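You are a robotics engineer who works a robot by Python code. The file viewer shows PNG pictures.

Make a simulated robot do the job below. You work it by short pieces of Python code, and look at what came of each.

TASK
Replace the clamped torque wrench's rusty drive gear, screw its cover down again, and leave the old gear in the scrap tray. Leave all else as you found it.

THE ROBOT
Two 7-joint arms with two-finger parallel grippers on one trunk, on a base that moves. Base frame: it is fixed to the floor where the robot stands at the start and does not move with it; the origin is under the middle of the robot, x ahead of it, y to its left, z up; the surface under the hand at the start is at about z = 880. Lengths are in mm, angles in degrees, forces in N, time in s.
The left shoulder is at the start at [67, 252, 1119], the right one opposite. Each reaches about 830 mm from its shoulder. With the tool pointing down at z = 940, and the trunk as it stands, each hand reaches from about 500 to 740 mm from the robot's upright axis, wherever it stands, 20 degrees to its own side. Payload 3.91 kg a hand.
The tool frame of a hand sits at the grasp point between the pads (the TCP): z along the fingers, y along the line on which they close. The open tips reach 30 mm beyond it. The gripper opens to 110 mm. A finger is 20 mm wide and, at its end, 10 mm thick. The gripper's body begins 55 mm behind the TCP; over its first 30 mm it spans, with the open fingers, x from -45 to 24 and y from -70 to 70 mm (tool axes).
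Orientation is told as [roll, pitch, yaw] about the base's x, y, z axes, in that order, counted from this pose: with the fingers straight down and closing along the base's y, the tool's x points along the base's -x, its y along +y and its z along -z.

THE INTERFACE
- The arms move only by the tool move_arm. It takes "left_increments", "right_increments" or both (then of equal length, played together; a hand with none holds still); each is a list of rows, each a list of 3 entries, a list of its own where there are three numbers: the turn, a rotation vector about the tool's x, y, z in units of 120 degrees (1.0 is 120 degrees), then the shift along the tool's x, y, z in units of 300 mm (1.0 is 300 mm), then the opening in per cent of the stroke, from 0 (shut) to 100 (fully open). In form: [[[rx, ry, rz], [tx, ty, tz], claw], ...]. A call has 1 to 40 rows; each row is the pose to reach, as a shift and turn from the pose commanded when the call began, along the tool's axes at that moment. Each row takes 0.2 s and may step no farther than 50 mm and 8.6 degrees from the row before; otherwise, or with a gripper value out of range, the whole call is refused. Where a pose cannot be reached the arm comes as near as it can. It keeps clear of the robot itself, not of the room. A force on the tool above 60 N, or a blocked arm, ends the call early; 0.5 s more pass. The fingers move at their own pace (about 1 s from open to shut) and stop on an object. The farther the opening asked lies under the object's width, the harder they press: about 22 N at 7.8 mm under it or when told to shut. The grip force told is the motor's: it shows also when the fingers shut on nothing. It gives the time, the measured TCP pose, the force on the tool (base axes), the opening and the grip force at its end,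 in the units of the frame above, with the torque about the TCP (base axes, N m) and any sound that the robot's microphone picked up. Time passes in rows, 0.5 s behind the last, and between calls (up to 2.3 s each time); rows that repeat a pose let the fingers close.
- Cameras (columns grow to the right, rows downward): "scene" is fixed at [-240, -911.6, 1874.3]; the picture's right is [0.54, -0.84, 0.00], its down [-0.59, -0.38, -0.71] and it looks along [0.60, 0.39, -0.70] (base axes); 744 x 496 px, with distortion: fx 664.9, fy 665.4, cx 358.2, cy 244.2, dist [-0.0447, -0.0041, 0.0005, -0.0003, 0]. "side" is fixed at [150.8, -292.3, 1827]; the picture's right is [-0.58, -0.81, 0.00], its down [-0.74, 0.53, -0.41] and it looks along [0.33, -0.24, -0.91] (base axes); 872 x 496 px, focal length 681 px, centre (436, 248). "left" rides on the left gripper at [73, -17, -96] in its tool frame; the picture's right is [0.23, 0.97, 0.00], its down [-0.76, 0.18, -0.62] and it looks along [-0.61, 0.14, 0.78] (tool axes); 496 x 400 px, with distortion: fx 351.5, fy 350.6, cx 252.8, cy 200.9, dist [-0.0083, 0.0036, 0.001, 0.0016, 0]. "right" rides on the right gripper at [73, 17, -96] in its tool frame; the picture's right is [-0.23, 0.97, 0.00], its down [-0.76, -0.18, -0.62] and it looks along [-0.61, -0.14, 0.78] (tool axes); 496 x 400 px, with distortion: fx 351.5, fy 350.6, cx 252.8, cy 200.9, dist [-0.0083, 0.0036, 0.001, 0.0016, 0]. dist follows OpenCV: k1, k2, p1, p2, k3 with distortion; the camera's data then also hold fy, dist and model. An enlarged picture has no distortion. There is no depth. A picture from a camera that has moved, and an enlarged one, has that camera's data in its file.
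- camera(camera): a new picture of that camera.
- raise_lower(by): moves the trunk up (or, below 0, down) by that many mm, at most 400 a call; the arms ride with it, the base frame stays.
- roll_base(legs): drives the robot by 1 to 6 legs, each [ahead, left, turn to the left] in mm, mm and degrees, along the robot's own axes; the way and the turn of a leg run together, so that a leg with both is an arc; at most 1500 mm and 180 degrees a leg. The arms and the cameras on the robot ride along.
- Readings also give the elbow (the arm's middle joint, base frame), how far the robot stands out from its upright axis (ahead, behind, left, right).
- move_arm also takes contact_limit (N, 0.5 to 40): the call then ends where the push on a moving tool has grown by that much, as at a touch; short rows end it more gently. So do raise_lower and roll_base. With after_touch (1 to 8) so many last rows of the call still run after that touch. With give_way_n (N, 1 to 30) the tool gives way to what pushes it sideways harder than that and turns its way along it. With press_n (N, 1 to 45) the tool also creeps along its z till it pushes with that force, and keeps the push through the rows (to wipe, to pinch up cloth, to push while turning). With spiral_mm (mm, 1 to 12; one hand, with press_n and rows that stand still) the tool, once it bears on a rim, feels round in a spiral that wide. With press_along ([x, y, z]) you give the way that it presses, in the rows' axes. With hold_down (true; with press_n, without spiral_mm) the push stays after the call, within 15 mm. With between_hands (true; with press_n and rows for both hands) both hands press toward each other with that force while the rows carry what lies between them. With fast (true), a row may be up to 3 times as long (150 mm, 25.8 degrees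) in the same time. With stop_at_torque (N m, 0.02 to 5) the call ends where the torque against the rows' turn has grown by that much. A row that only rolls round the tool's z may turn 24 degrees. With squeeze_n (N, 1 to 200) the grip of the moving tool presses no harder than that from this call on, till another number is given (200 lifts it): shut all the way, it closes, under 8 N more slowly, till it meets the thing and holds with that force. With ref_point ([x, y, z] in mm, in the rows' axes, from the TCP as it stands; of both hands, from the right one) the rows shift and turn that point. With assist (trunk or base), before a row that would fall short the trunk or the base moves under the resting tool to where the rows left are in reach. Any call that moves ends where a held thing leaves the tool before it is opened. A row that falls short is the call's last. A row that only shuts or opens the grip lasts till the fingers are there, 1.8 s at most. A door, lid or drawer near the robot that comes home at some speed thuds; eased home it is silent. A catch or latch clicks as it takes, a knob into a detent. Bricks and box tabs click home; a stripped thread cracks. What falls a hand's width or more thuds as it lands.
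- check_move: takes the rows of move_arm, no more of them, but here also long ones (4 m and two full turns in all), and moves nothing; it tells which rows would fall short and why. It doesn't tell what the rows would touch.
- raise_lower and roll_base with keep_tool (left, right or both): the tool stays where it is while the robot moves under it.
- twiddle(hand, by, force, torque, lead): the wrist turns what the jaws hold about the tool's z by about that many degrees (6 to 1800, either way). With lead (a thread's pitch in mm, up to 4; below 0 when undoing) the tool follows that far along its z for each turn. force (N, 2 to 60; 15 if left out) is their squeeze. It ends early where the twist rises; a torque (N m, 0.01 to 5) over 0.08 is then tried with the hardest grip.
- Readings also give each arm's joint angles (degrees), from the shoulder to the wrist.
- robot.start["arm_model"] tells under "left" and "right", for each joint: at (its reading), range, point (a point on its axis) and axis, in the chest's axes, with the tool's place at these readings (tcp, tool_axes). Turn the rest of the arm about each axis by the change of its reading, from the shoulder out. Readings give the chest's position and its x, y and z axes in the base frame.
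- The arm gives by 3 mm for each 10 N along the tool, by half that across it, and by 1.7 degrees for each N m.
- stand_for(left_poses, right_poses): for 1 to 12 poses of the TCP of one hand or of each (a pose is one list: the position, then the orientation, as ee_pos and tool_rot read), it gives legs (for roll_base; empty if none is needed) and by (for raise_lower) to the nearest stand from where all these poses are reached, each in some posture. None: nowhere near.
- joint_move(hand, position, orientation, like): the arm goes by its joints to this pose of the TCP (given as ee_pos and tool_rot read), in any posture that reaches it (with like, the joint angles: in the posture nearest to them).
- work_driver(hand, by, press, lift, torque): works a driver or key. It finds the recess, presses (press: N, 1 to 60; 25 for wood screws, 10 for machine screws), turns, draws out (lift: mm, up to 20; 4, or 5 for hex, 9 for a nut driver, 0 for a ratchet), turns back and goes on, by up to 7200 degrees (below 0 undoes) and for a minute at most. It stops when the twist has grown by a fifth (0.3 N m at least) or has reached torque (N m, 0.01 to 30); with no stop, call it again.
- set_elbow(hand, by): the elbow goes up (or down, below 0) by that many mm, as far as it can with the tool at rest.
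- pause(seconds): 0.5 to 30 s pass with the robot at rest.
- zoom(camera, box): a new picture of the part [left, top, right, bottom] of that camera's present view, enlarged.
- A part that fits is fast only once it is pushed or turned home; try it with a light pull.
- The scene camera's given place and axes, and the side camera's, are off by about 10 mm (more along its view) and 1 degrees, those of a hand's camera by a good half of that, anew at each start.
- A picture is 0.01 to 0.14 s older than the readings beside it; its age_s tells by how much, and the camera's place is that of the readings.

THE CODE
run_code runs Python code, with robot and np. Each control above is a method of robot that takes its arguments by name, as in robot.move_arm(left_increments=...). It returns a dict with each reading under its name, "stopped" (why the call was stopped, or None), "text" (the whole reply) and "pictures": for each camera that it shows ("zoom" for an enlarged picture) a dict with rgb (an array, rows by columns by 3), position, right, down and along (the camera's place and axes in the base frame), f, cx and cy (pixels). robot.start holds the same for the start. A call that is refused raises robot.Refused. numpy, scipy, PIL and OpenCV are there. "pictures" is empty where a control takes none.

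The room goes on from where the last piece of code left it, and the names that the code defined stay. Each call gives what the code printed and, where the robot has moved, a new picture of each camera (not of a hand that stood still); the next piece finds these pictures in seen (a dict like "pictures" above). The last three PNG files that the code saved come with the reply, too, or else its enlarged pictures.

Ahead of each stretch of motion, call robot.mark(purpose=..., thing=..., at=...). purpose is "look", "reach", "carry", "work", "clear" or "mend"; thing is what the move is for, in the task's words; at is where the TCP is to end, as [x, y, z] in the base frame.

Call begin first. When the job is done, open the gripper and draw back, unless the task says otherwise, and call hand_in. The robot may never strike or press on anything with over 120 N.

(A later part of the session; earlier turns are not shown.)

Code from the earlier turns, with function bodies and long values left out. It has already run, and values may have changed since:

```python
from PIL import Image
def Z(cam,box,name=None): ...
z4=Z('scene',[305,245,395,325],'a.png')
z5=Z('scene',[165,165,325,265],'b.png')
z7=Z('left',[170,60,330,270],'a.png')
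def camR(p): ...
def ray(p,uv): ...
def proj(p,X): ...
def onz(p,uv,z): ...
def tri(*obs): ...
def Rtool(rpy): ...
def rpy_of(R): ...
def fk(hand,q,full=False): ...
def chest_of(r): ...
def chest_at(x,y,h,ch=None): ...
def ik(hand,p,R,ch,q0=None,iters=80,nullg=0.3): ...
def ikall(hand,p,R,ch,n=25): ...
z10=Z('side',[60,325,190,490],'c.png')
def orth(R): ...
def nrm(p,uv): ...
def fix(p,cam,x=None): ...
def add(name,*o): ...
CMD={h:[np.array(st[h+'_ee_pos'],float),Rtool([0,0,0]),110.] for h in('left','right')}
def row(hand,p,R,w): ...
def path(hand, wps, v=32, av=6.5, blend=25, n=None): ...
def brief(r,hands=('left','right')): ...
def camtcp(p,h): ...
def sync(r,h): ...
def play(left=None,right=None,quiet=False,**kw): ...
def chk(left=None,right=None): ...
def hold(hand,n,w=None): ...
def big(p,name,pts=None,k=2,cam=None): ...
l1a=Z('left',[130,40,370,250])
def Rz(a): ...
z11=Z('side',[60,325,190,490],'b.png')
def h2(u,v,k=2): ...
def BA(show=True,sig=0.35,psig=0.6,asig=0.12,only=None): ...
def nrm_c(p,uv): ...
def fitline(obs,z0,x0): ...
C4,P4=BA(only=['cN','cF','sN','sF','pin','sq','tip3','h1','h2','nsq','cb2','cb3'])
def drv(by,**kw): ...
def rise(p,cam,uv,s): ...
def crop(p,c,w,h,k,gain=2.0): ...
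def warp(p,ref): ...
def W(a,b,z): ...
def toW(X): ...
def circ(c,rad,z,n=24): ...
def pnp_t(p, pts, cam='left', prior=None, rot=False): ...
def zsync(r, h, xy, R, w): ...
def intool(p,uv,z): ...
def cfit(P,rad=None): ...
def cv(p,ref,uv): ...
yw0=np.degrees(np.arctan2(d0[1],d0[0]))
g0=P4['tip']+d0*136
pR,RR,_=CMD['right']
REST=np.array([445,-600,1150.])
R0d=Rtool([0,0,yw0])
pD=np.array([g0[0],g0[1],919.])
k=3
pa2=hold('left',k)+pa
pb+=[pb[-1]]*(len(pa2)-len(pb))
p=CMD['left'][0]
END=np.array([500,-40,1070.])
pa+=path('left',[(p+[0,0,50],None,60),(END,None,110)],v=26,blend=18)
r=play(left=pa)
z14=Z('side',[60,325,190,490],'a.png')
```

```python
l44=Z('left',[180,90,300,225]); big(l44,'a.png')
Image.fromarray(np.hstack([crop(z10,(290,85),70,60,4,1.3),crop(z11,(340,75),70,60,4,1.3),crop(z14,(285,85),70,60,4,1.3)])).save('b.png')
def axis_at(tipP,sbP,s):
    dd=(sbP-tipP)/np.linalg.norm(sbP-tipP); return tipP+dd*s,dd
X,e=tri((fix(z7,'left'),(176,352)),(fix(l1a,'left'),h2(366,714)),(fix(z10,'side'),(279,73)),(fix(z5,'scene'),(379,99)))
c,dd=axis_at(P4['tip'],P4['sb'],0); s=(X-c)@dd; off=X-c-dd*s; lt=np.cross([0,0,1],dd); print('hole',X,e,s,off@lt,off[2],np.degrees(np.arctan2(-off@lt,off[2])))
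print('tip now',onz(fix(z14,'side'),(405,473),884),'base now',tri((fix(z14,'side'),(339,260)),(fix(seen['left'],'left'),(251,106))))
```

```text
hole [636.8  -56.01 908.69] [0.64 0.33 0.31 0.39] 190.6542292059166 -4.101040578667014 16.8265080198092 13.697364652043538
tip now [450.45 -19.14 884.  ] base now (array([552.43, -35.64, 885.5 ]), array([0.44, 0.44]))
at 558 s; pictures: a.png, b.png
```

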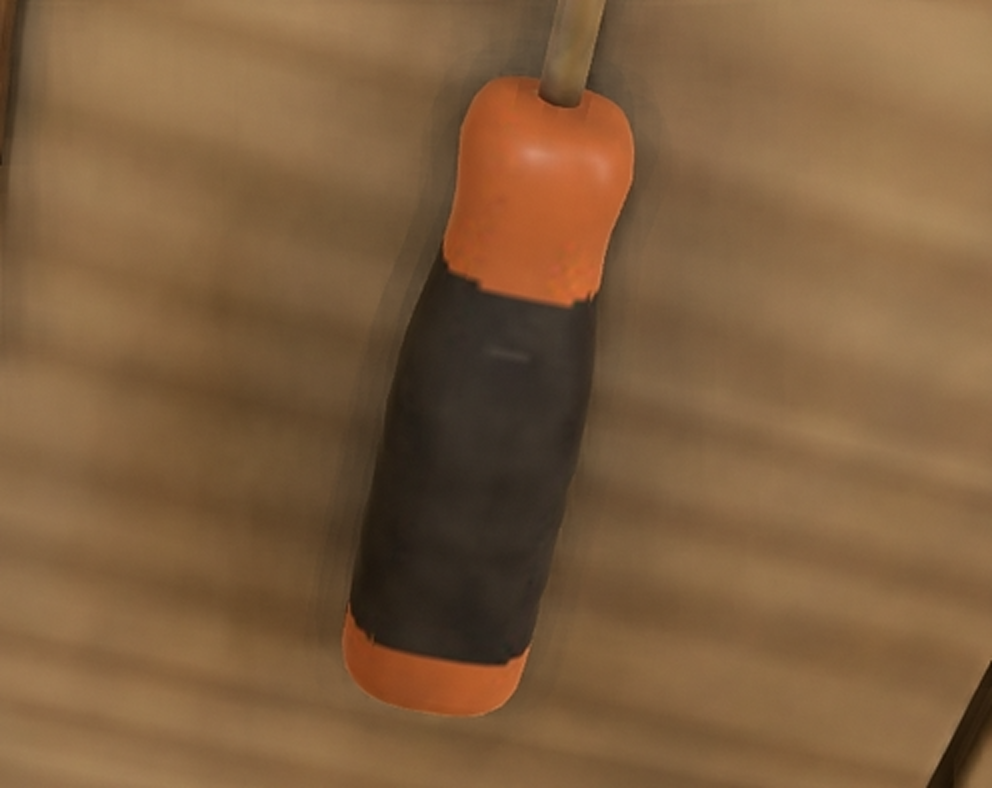

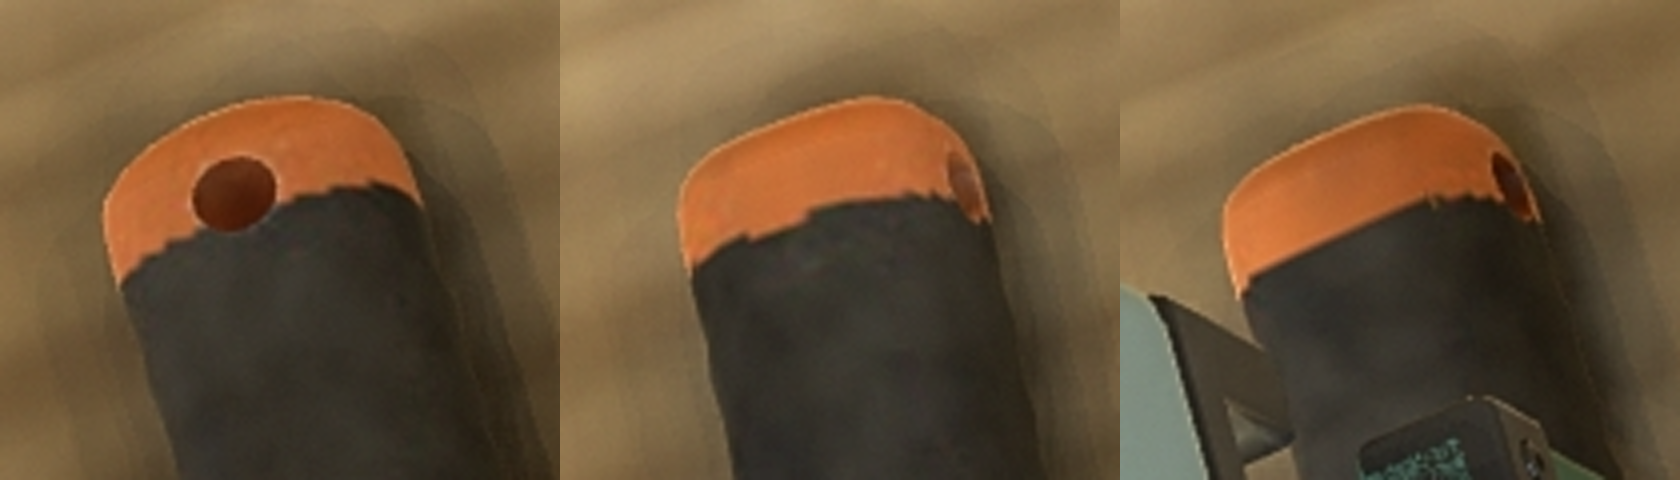

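```python
q=fix(l44,'left')
Hc=(onz(q,h2(372,480),892)+onz(q,h2(572,505),892))/2; Hc2=(onz(q,h2(352,600),892)+onz(q,h2(535,630),892))/2; print(Hc,Hc2)
dn=np.array([0.987,-0.16,0]); ln=np.array([0.16,0.987,0])
Hm=(Hc+Hc2)/2; Hm=Hm+dn*(170-(Hm-[450.5,-19.1,892])@dn); print(Hm)
Rr=Rtool([0,0,-9.3]); pS=np.array([Hm[0],Hm[1],946])+ln*10.5
robot.mark(purpose='mend',thing='screwdriver',at=list(pS-[0,0,6]))
pa=path('left',[(pS+[-6,0,22],Rr,8),(pS,None,8)],v=26,blend=14)
r=play(left=pa)
r=play(left=[(pS-[0,0,dz],Rr,8) for dz in(2,3.5,5,6.5,8,9.5,11)],contact_limit=2)
if r['stopped']: zsync(r,'left',pS,Rr,8)
l45=Z('left',[130,0,370,260]); big(l45,'a.png')
```

```text
[616.58 -46.18 892.  ] [641.18 -50.23 892.  ]
[618.3  -46.49 892.  ]
left pos [620.8, -34.7, 945.9] rot [0.3, 0.0, -9.5] F [-0.3, -1.0, -0.3] T [-0.01, -0.01, -0.01] w 7.2 g 0.0 q [109.5, 64.6, -81.1, 95.1, -93.0, 93.0, -143.3]
   cmd [619.98 -36.13 946.  ] [ 0.   0.  -9.3] 
stopped: None | t 560.6 | ["left joints allow a turn about the tool's z of: [20.0, -310.0]"]
left pos [621.5, -36.3, 944.0] rot [0.3, 0.0, -9.5] F [1.5, 0.2, 0.6] T [0.01, 0.02, 0.02] w 7.1 g 0.0 q [109.2, 64.7, -81.0, 95.2, -93.2, 92.8, -143.2]
   cmd [621.5 -36.3 944. ] [ 0.3  0.  -9.5] 
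stopped: stopped in row 4 (left hand): the force on the tool changed by as much as was asked; the commanded pose now lies on the row's line, as far along as the tool got | t 561.8 | ["left joints allow a turn about the tool's z of: [30.0, -310.0]", "stopped in row 4 (left hand): the force on the tool changed by as much as was asked; the commanded pose now lies on the row's line, as far along as the tool got"]
z 943.4927803046495 944.0
at 562 s; pictures: scene, left, side, a.png
```

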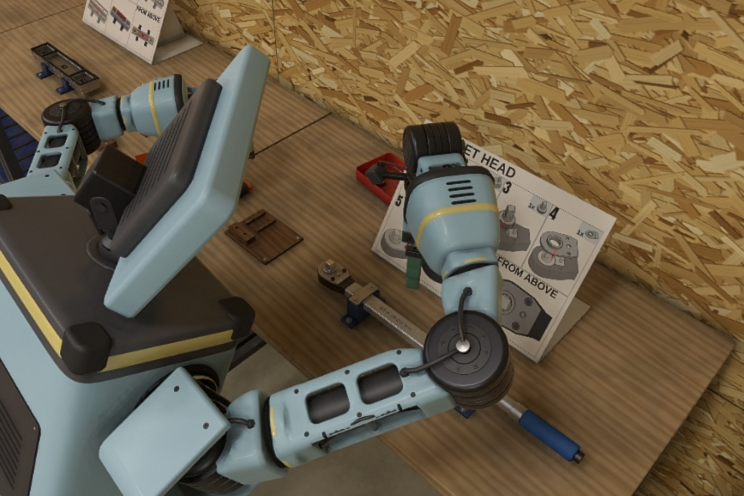

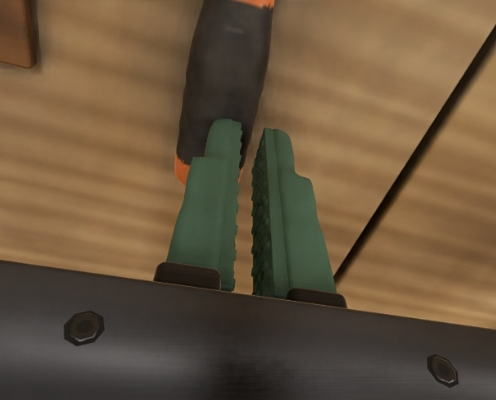

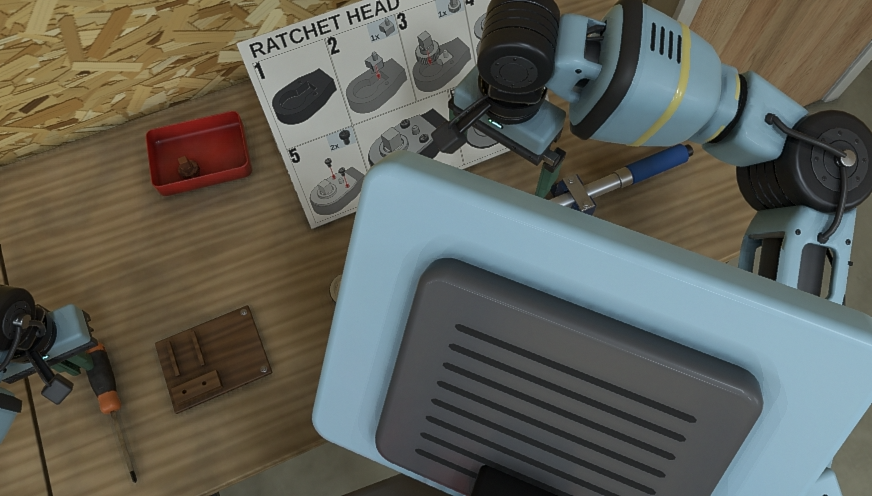

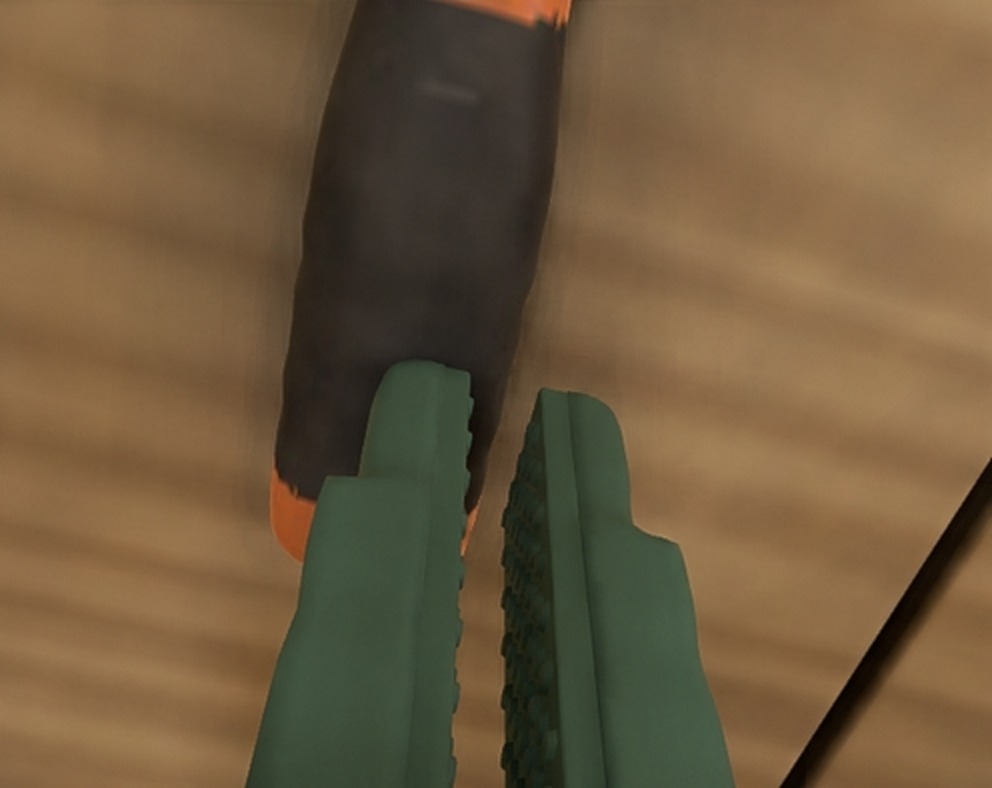

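```python
p=CMD['left'][0].copy()
robot.mark(purpose='mend',thing='screwdriver',at=list(p-ln*46))
r=play(left=[(p,Rr,8)]*2+[(p-ln*s,Rr,8) for s in(2,6,10,14,18,22,26,30,34,38,41,43)],press_n=4)
l46=Z('left',[130,0,370,260]); big(l46,'a.png'); z15=Z('side',[60,325,190,490],'b.png')
```

```text
left pos [612.8, -77.0, 940.9] rot [-0.1, 0.1, -9.4] F [-0.2, -0.5, 0.1] T [0.0, 0.04, 0.0] w 7.1 g 0.2 q [108.7, 60.6, -80.6, 97.3, -93.5, 93.0, -137.1]
   cmd [612.8 -77.  940.9] [-0.1  0.1 -9.4] 
stopped: None | t 565.1 | ["left joints allow a turn about the tool's z of: [30.0, -310.0]"]
at 565 s; pictures: scene, left, side, a.png, b.png
```

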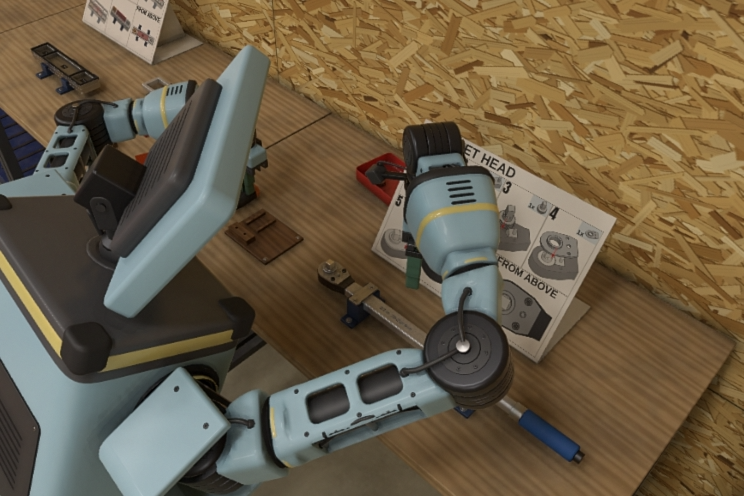

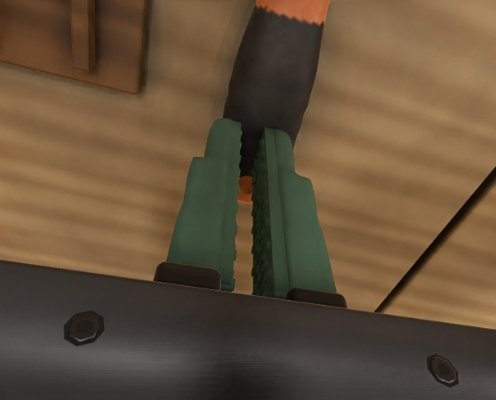

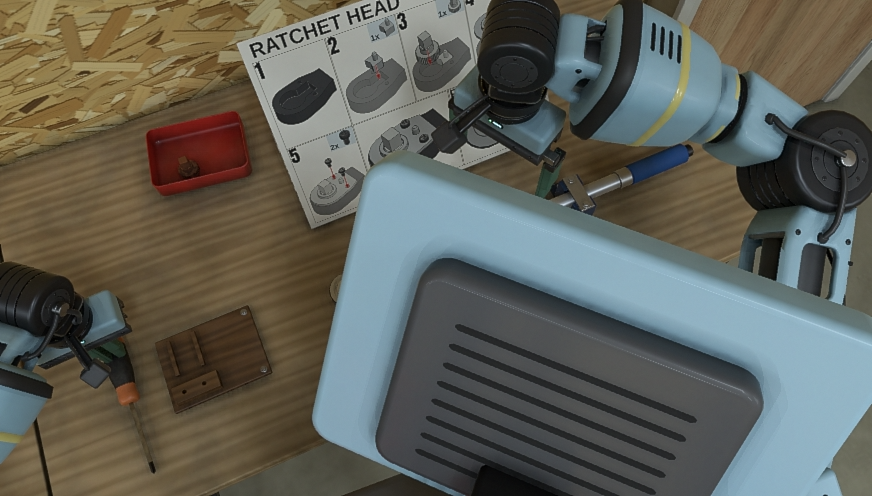

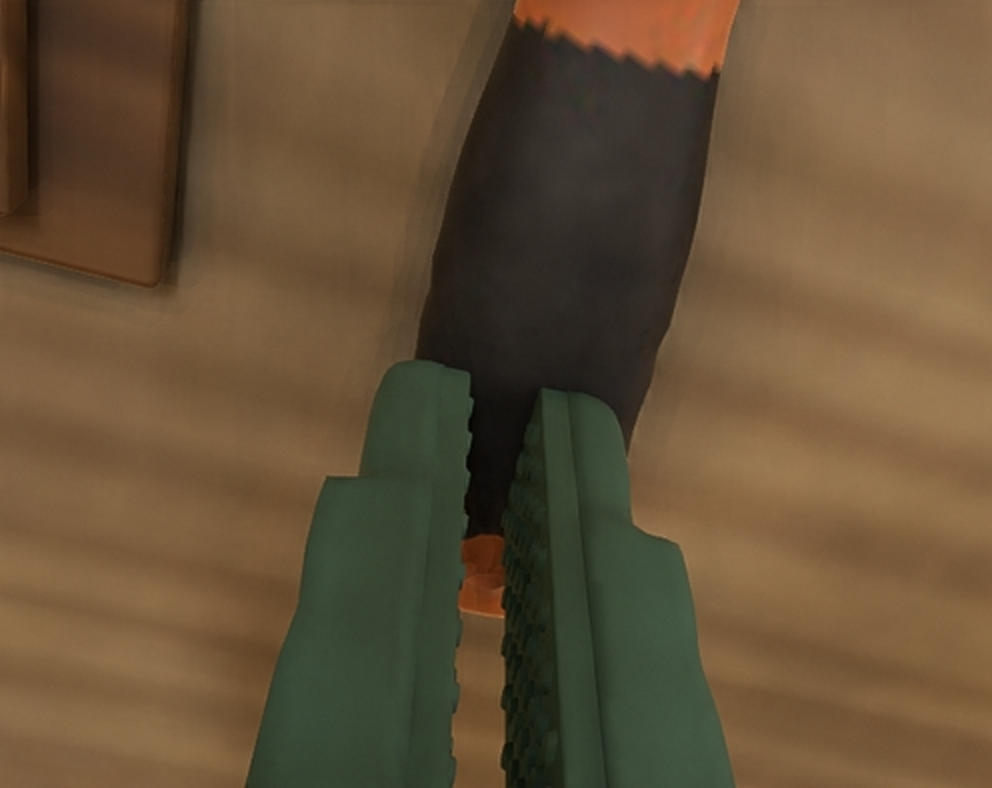

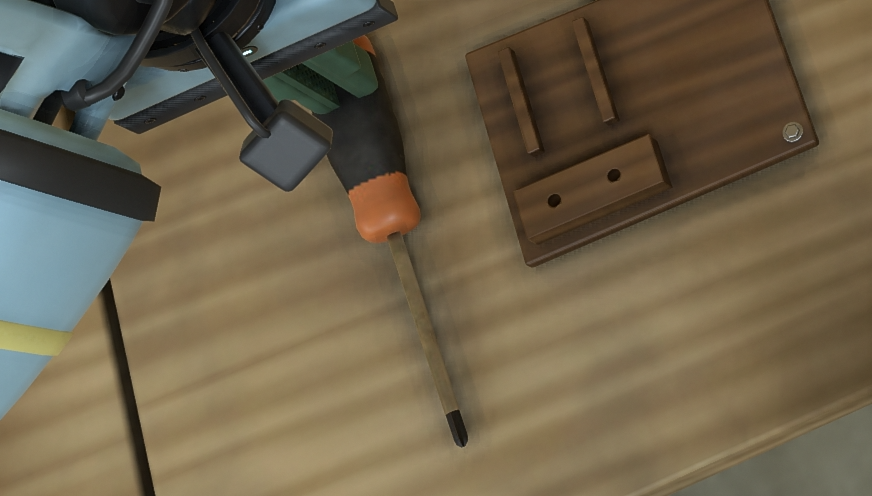

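```python
p=CMD['left'][0].copy()
robot.mark(purpose='clear',thing='screwdriver',at=list(END))
pa=path('left',[(p+[0,0,35],Rr,14),(END,None,110)],v=26,blend=16)
r=play(left=pa); brief(r,['right'])
z16=Z('side',[60,325,190,490],'a.png'); c40=Z('scene',[305,245,395,325])
Image.fromarray(np.hstack([z4['rgb'][60:330,150:420],c40['rgb'][60:330,150:420]])).resize((1080,540),Image.BICUBIC).save('b.png')
l47=Z('left',[120,40,320,240]); big(l47,'c.png')
```

```text
left pos [499.5, -40.7, 1070.1] rot [0.0, -0.1, -9.4] F [0.6, -0.3, 0.3] T [-0.01, -0.02, 0.0] w 110.0 g 0.0 q [118.8, 74.7, -69.7, 119.8, -78.0, 108.9, -126.2]
   cmd [ 500.  -40. 1070.] [ 0.   0.  -9.3] 
stopped: None | t 567.3 | ["left joints allow a turn about the tool's z of: [40.0, -300.0]"]
right pos [445.1, -601.3, 1149.9] rot [-0.3, 0.1, -72.8] F [-0.7, -0.1, 0.3] T [-0.01, -0.01, -0.01] w 110.1 g 0.0 q [139.6, 35.4, -87.6, 92.1, 110.1, -104.8, 116.4]
   cmd [ 445. -600. 1150.] [  0.   0. -73.] 
stopped: None | t 567.3 | ["left joints allow a turn about the tool's z of: [40.0, -300.0]"]
at 567 s; pictures: scene, left, side, a.png, b.png, c.png
```

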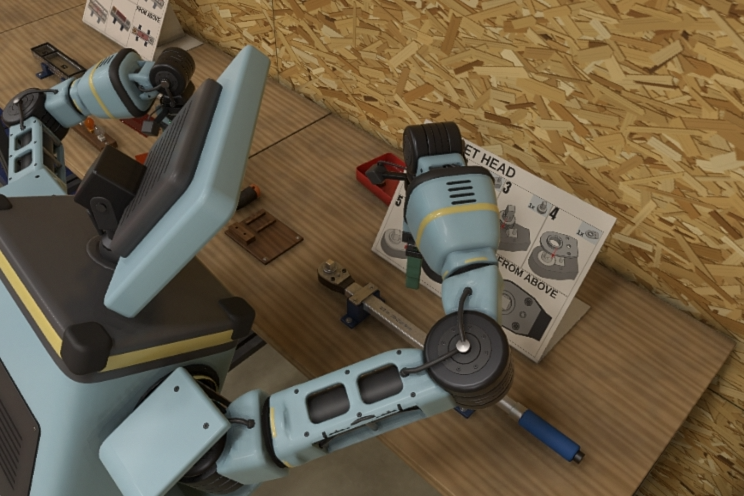

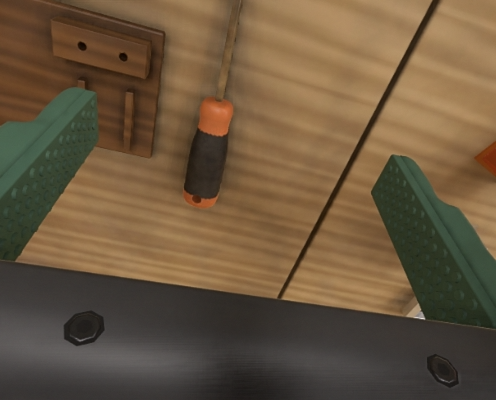

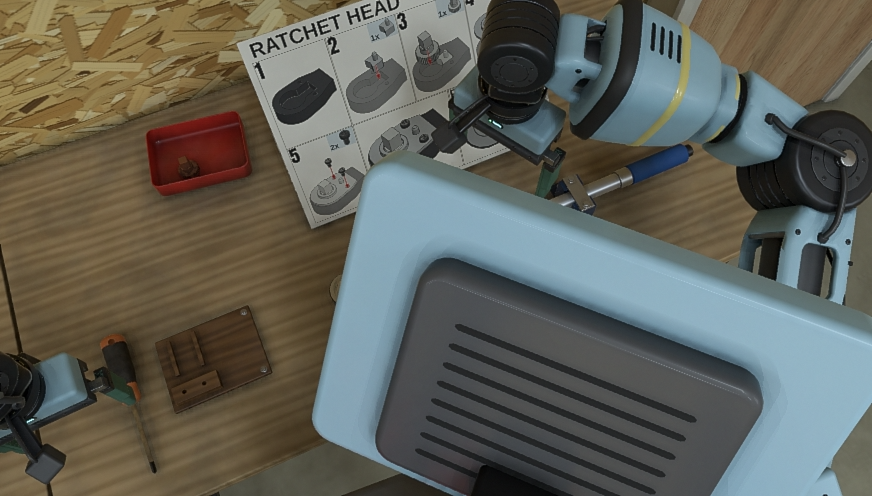

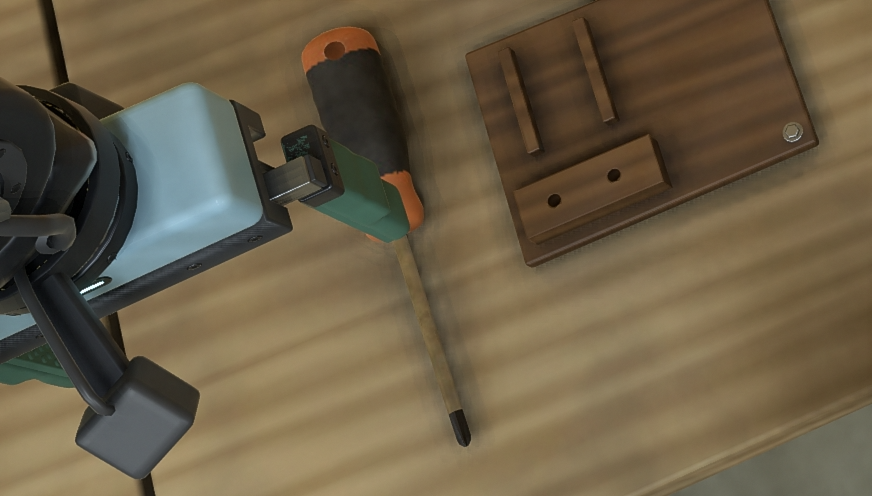

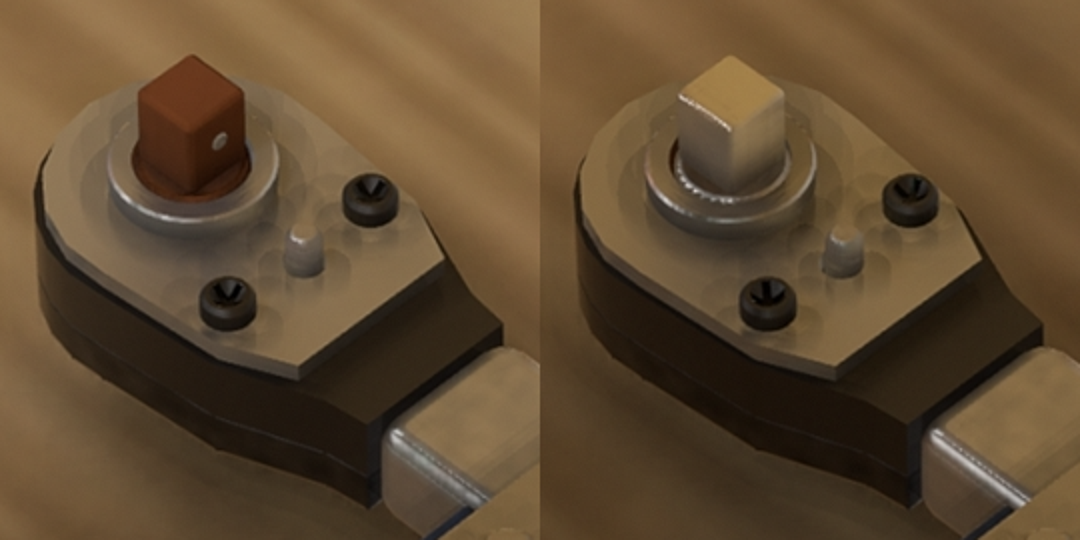

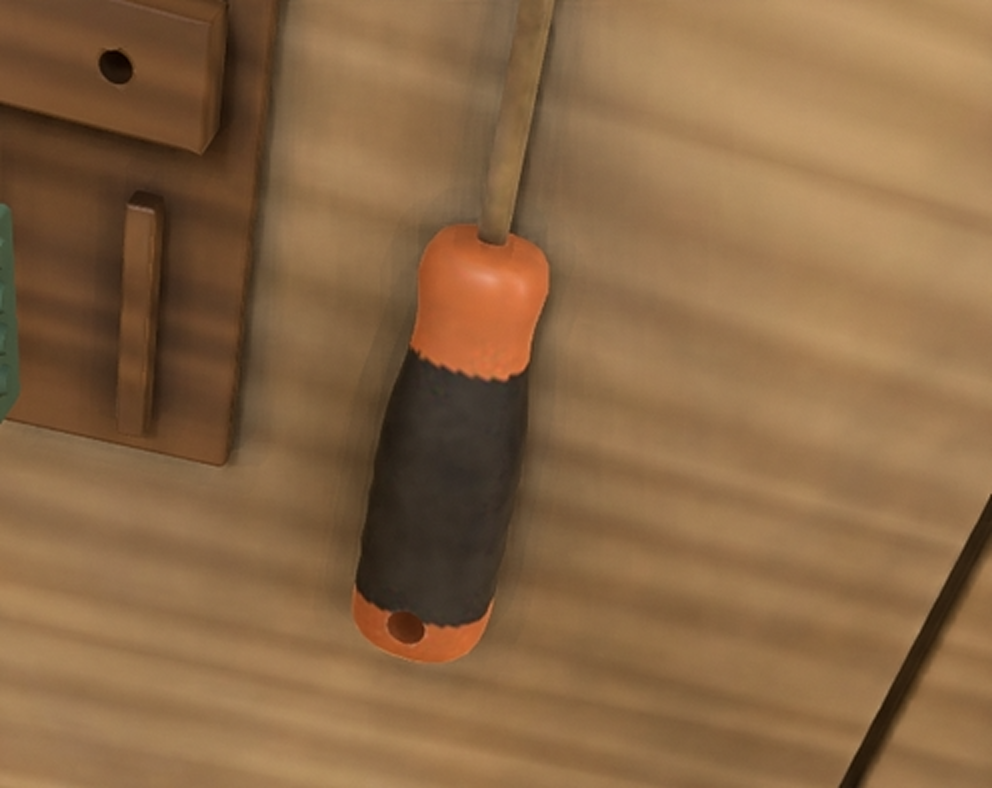

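Request:
hand_in()

```text
Handed in.
```

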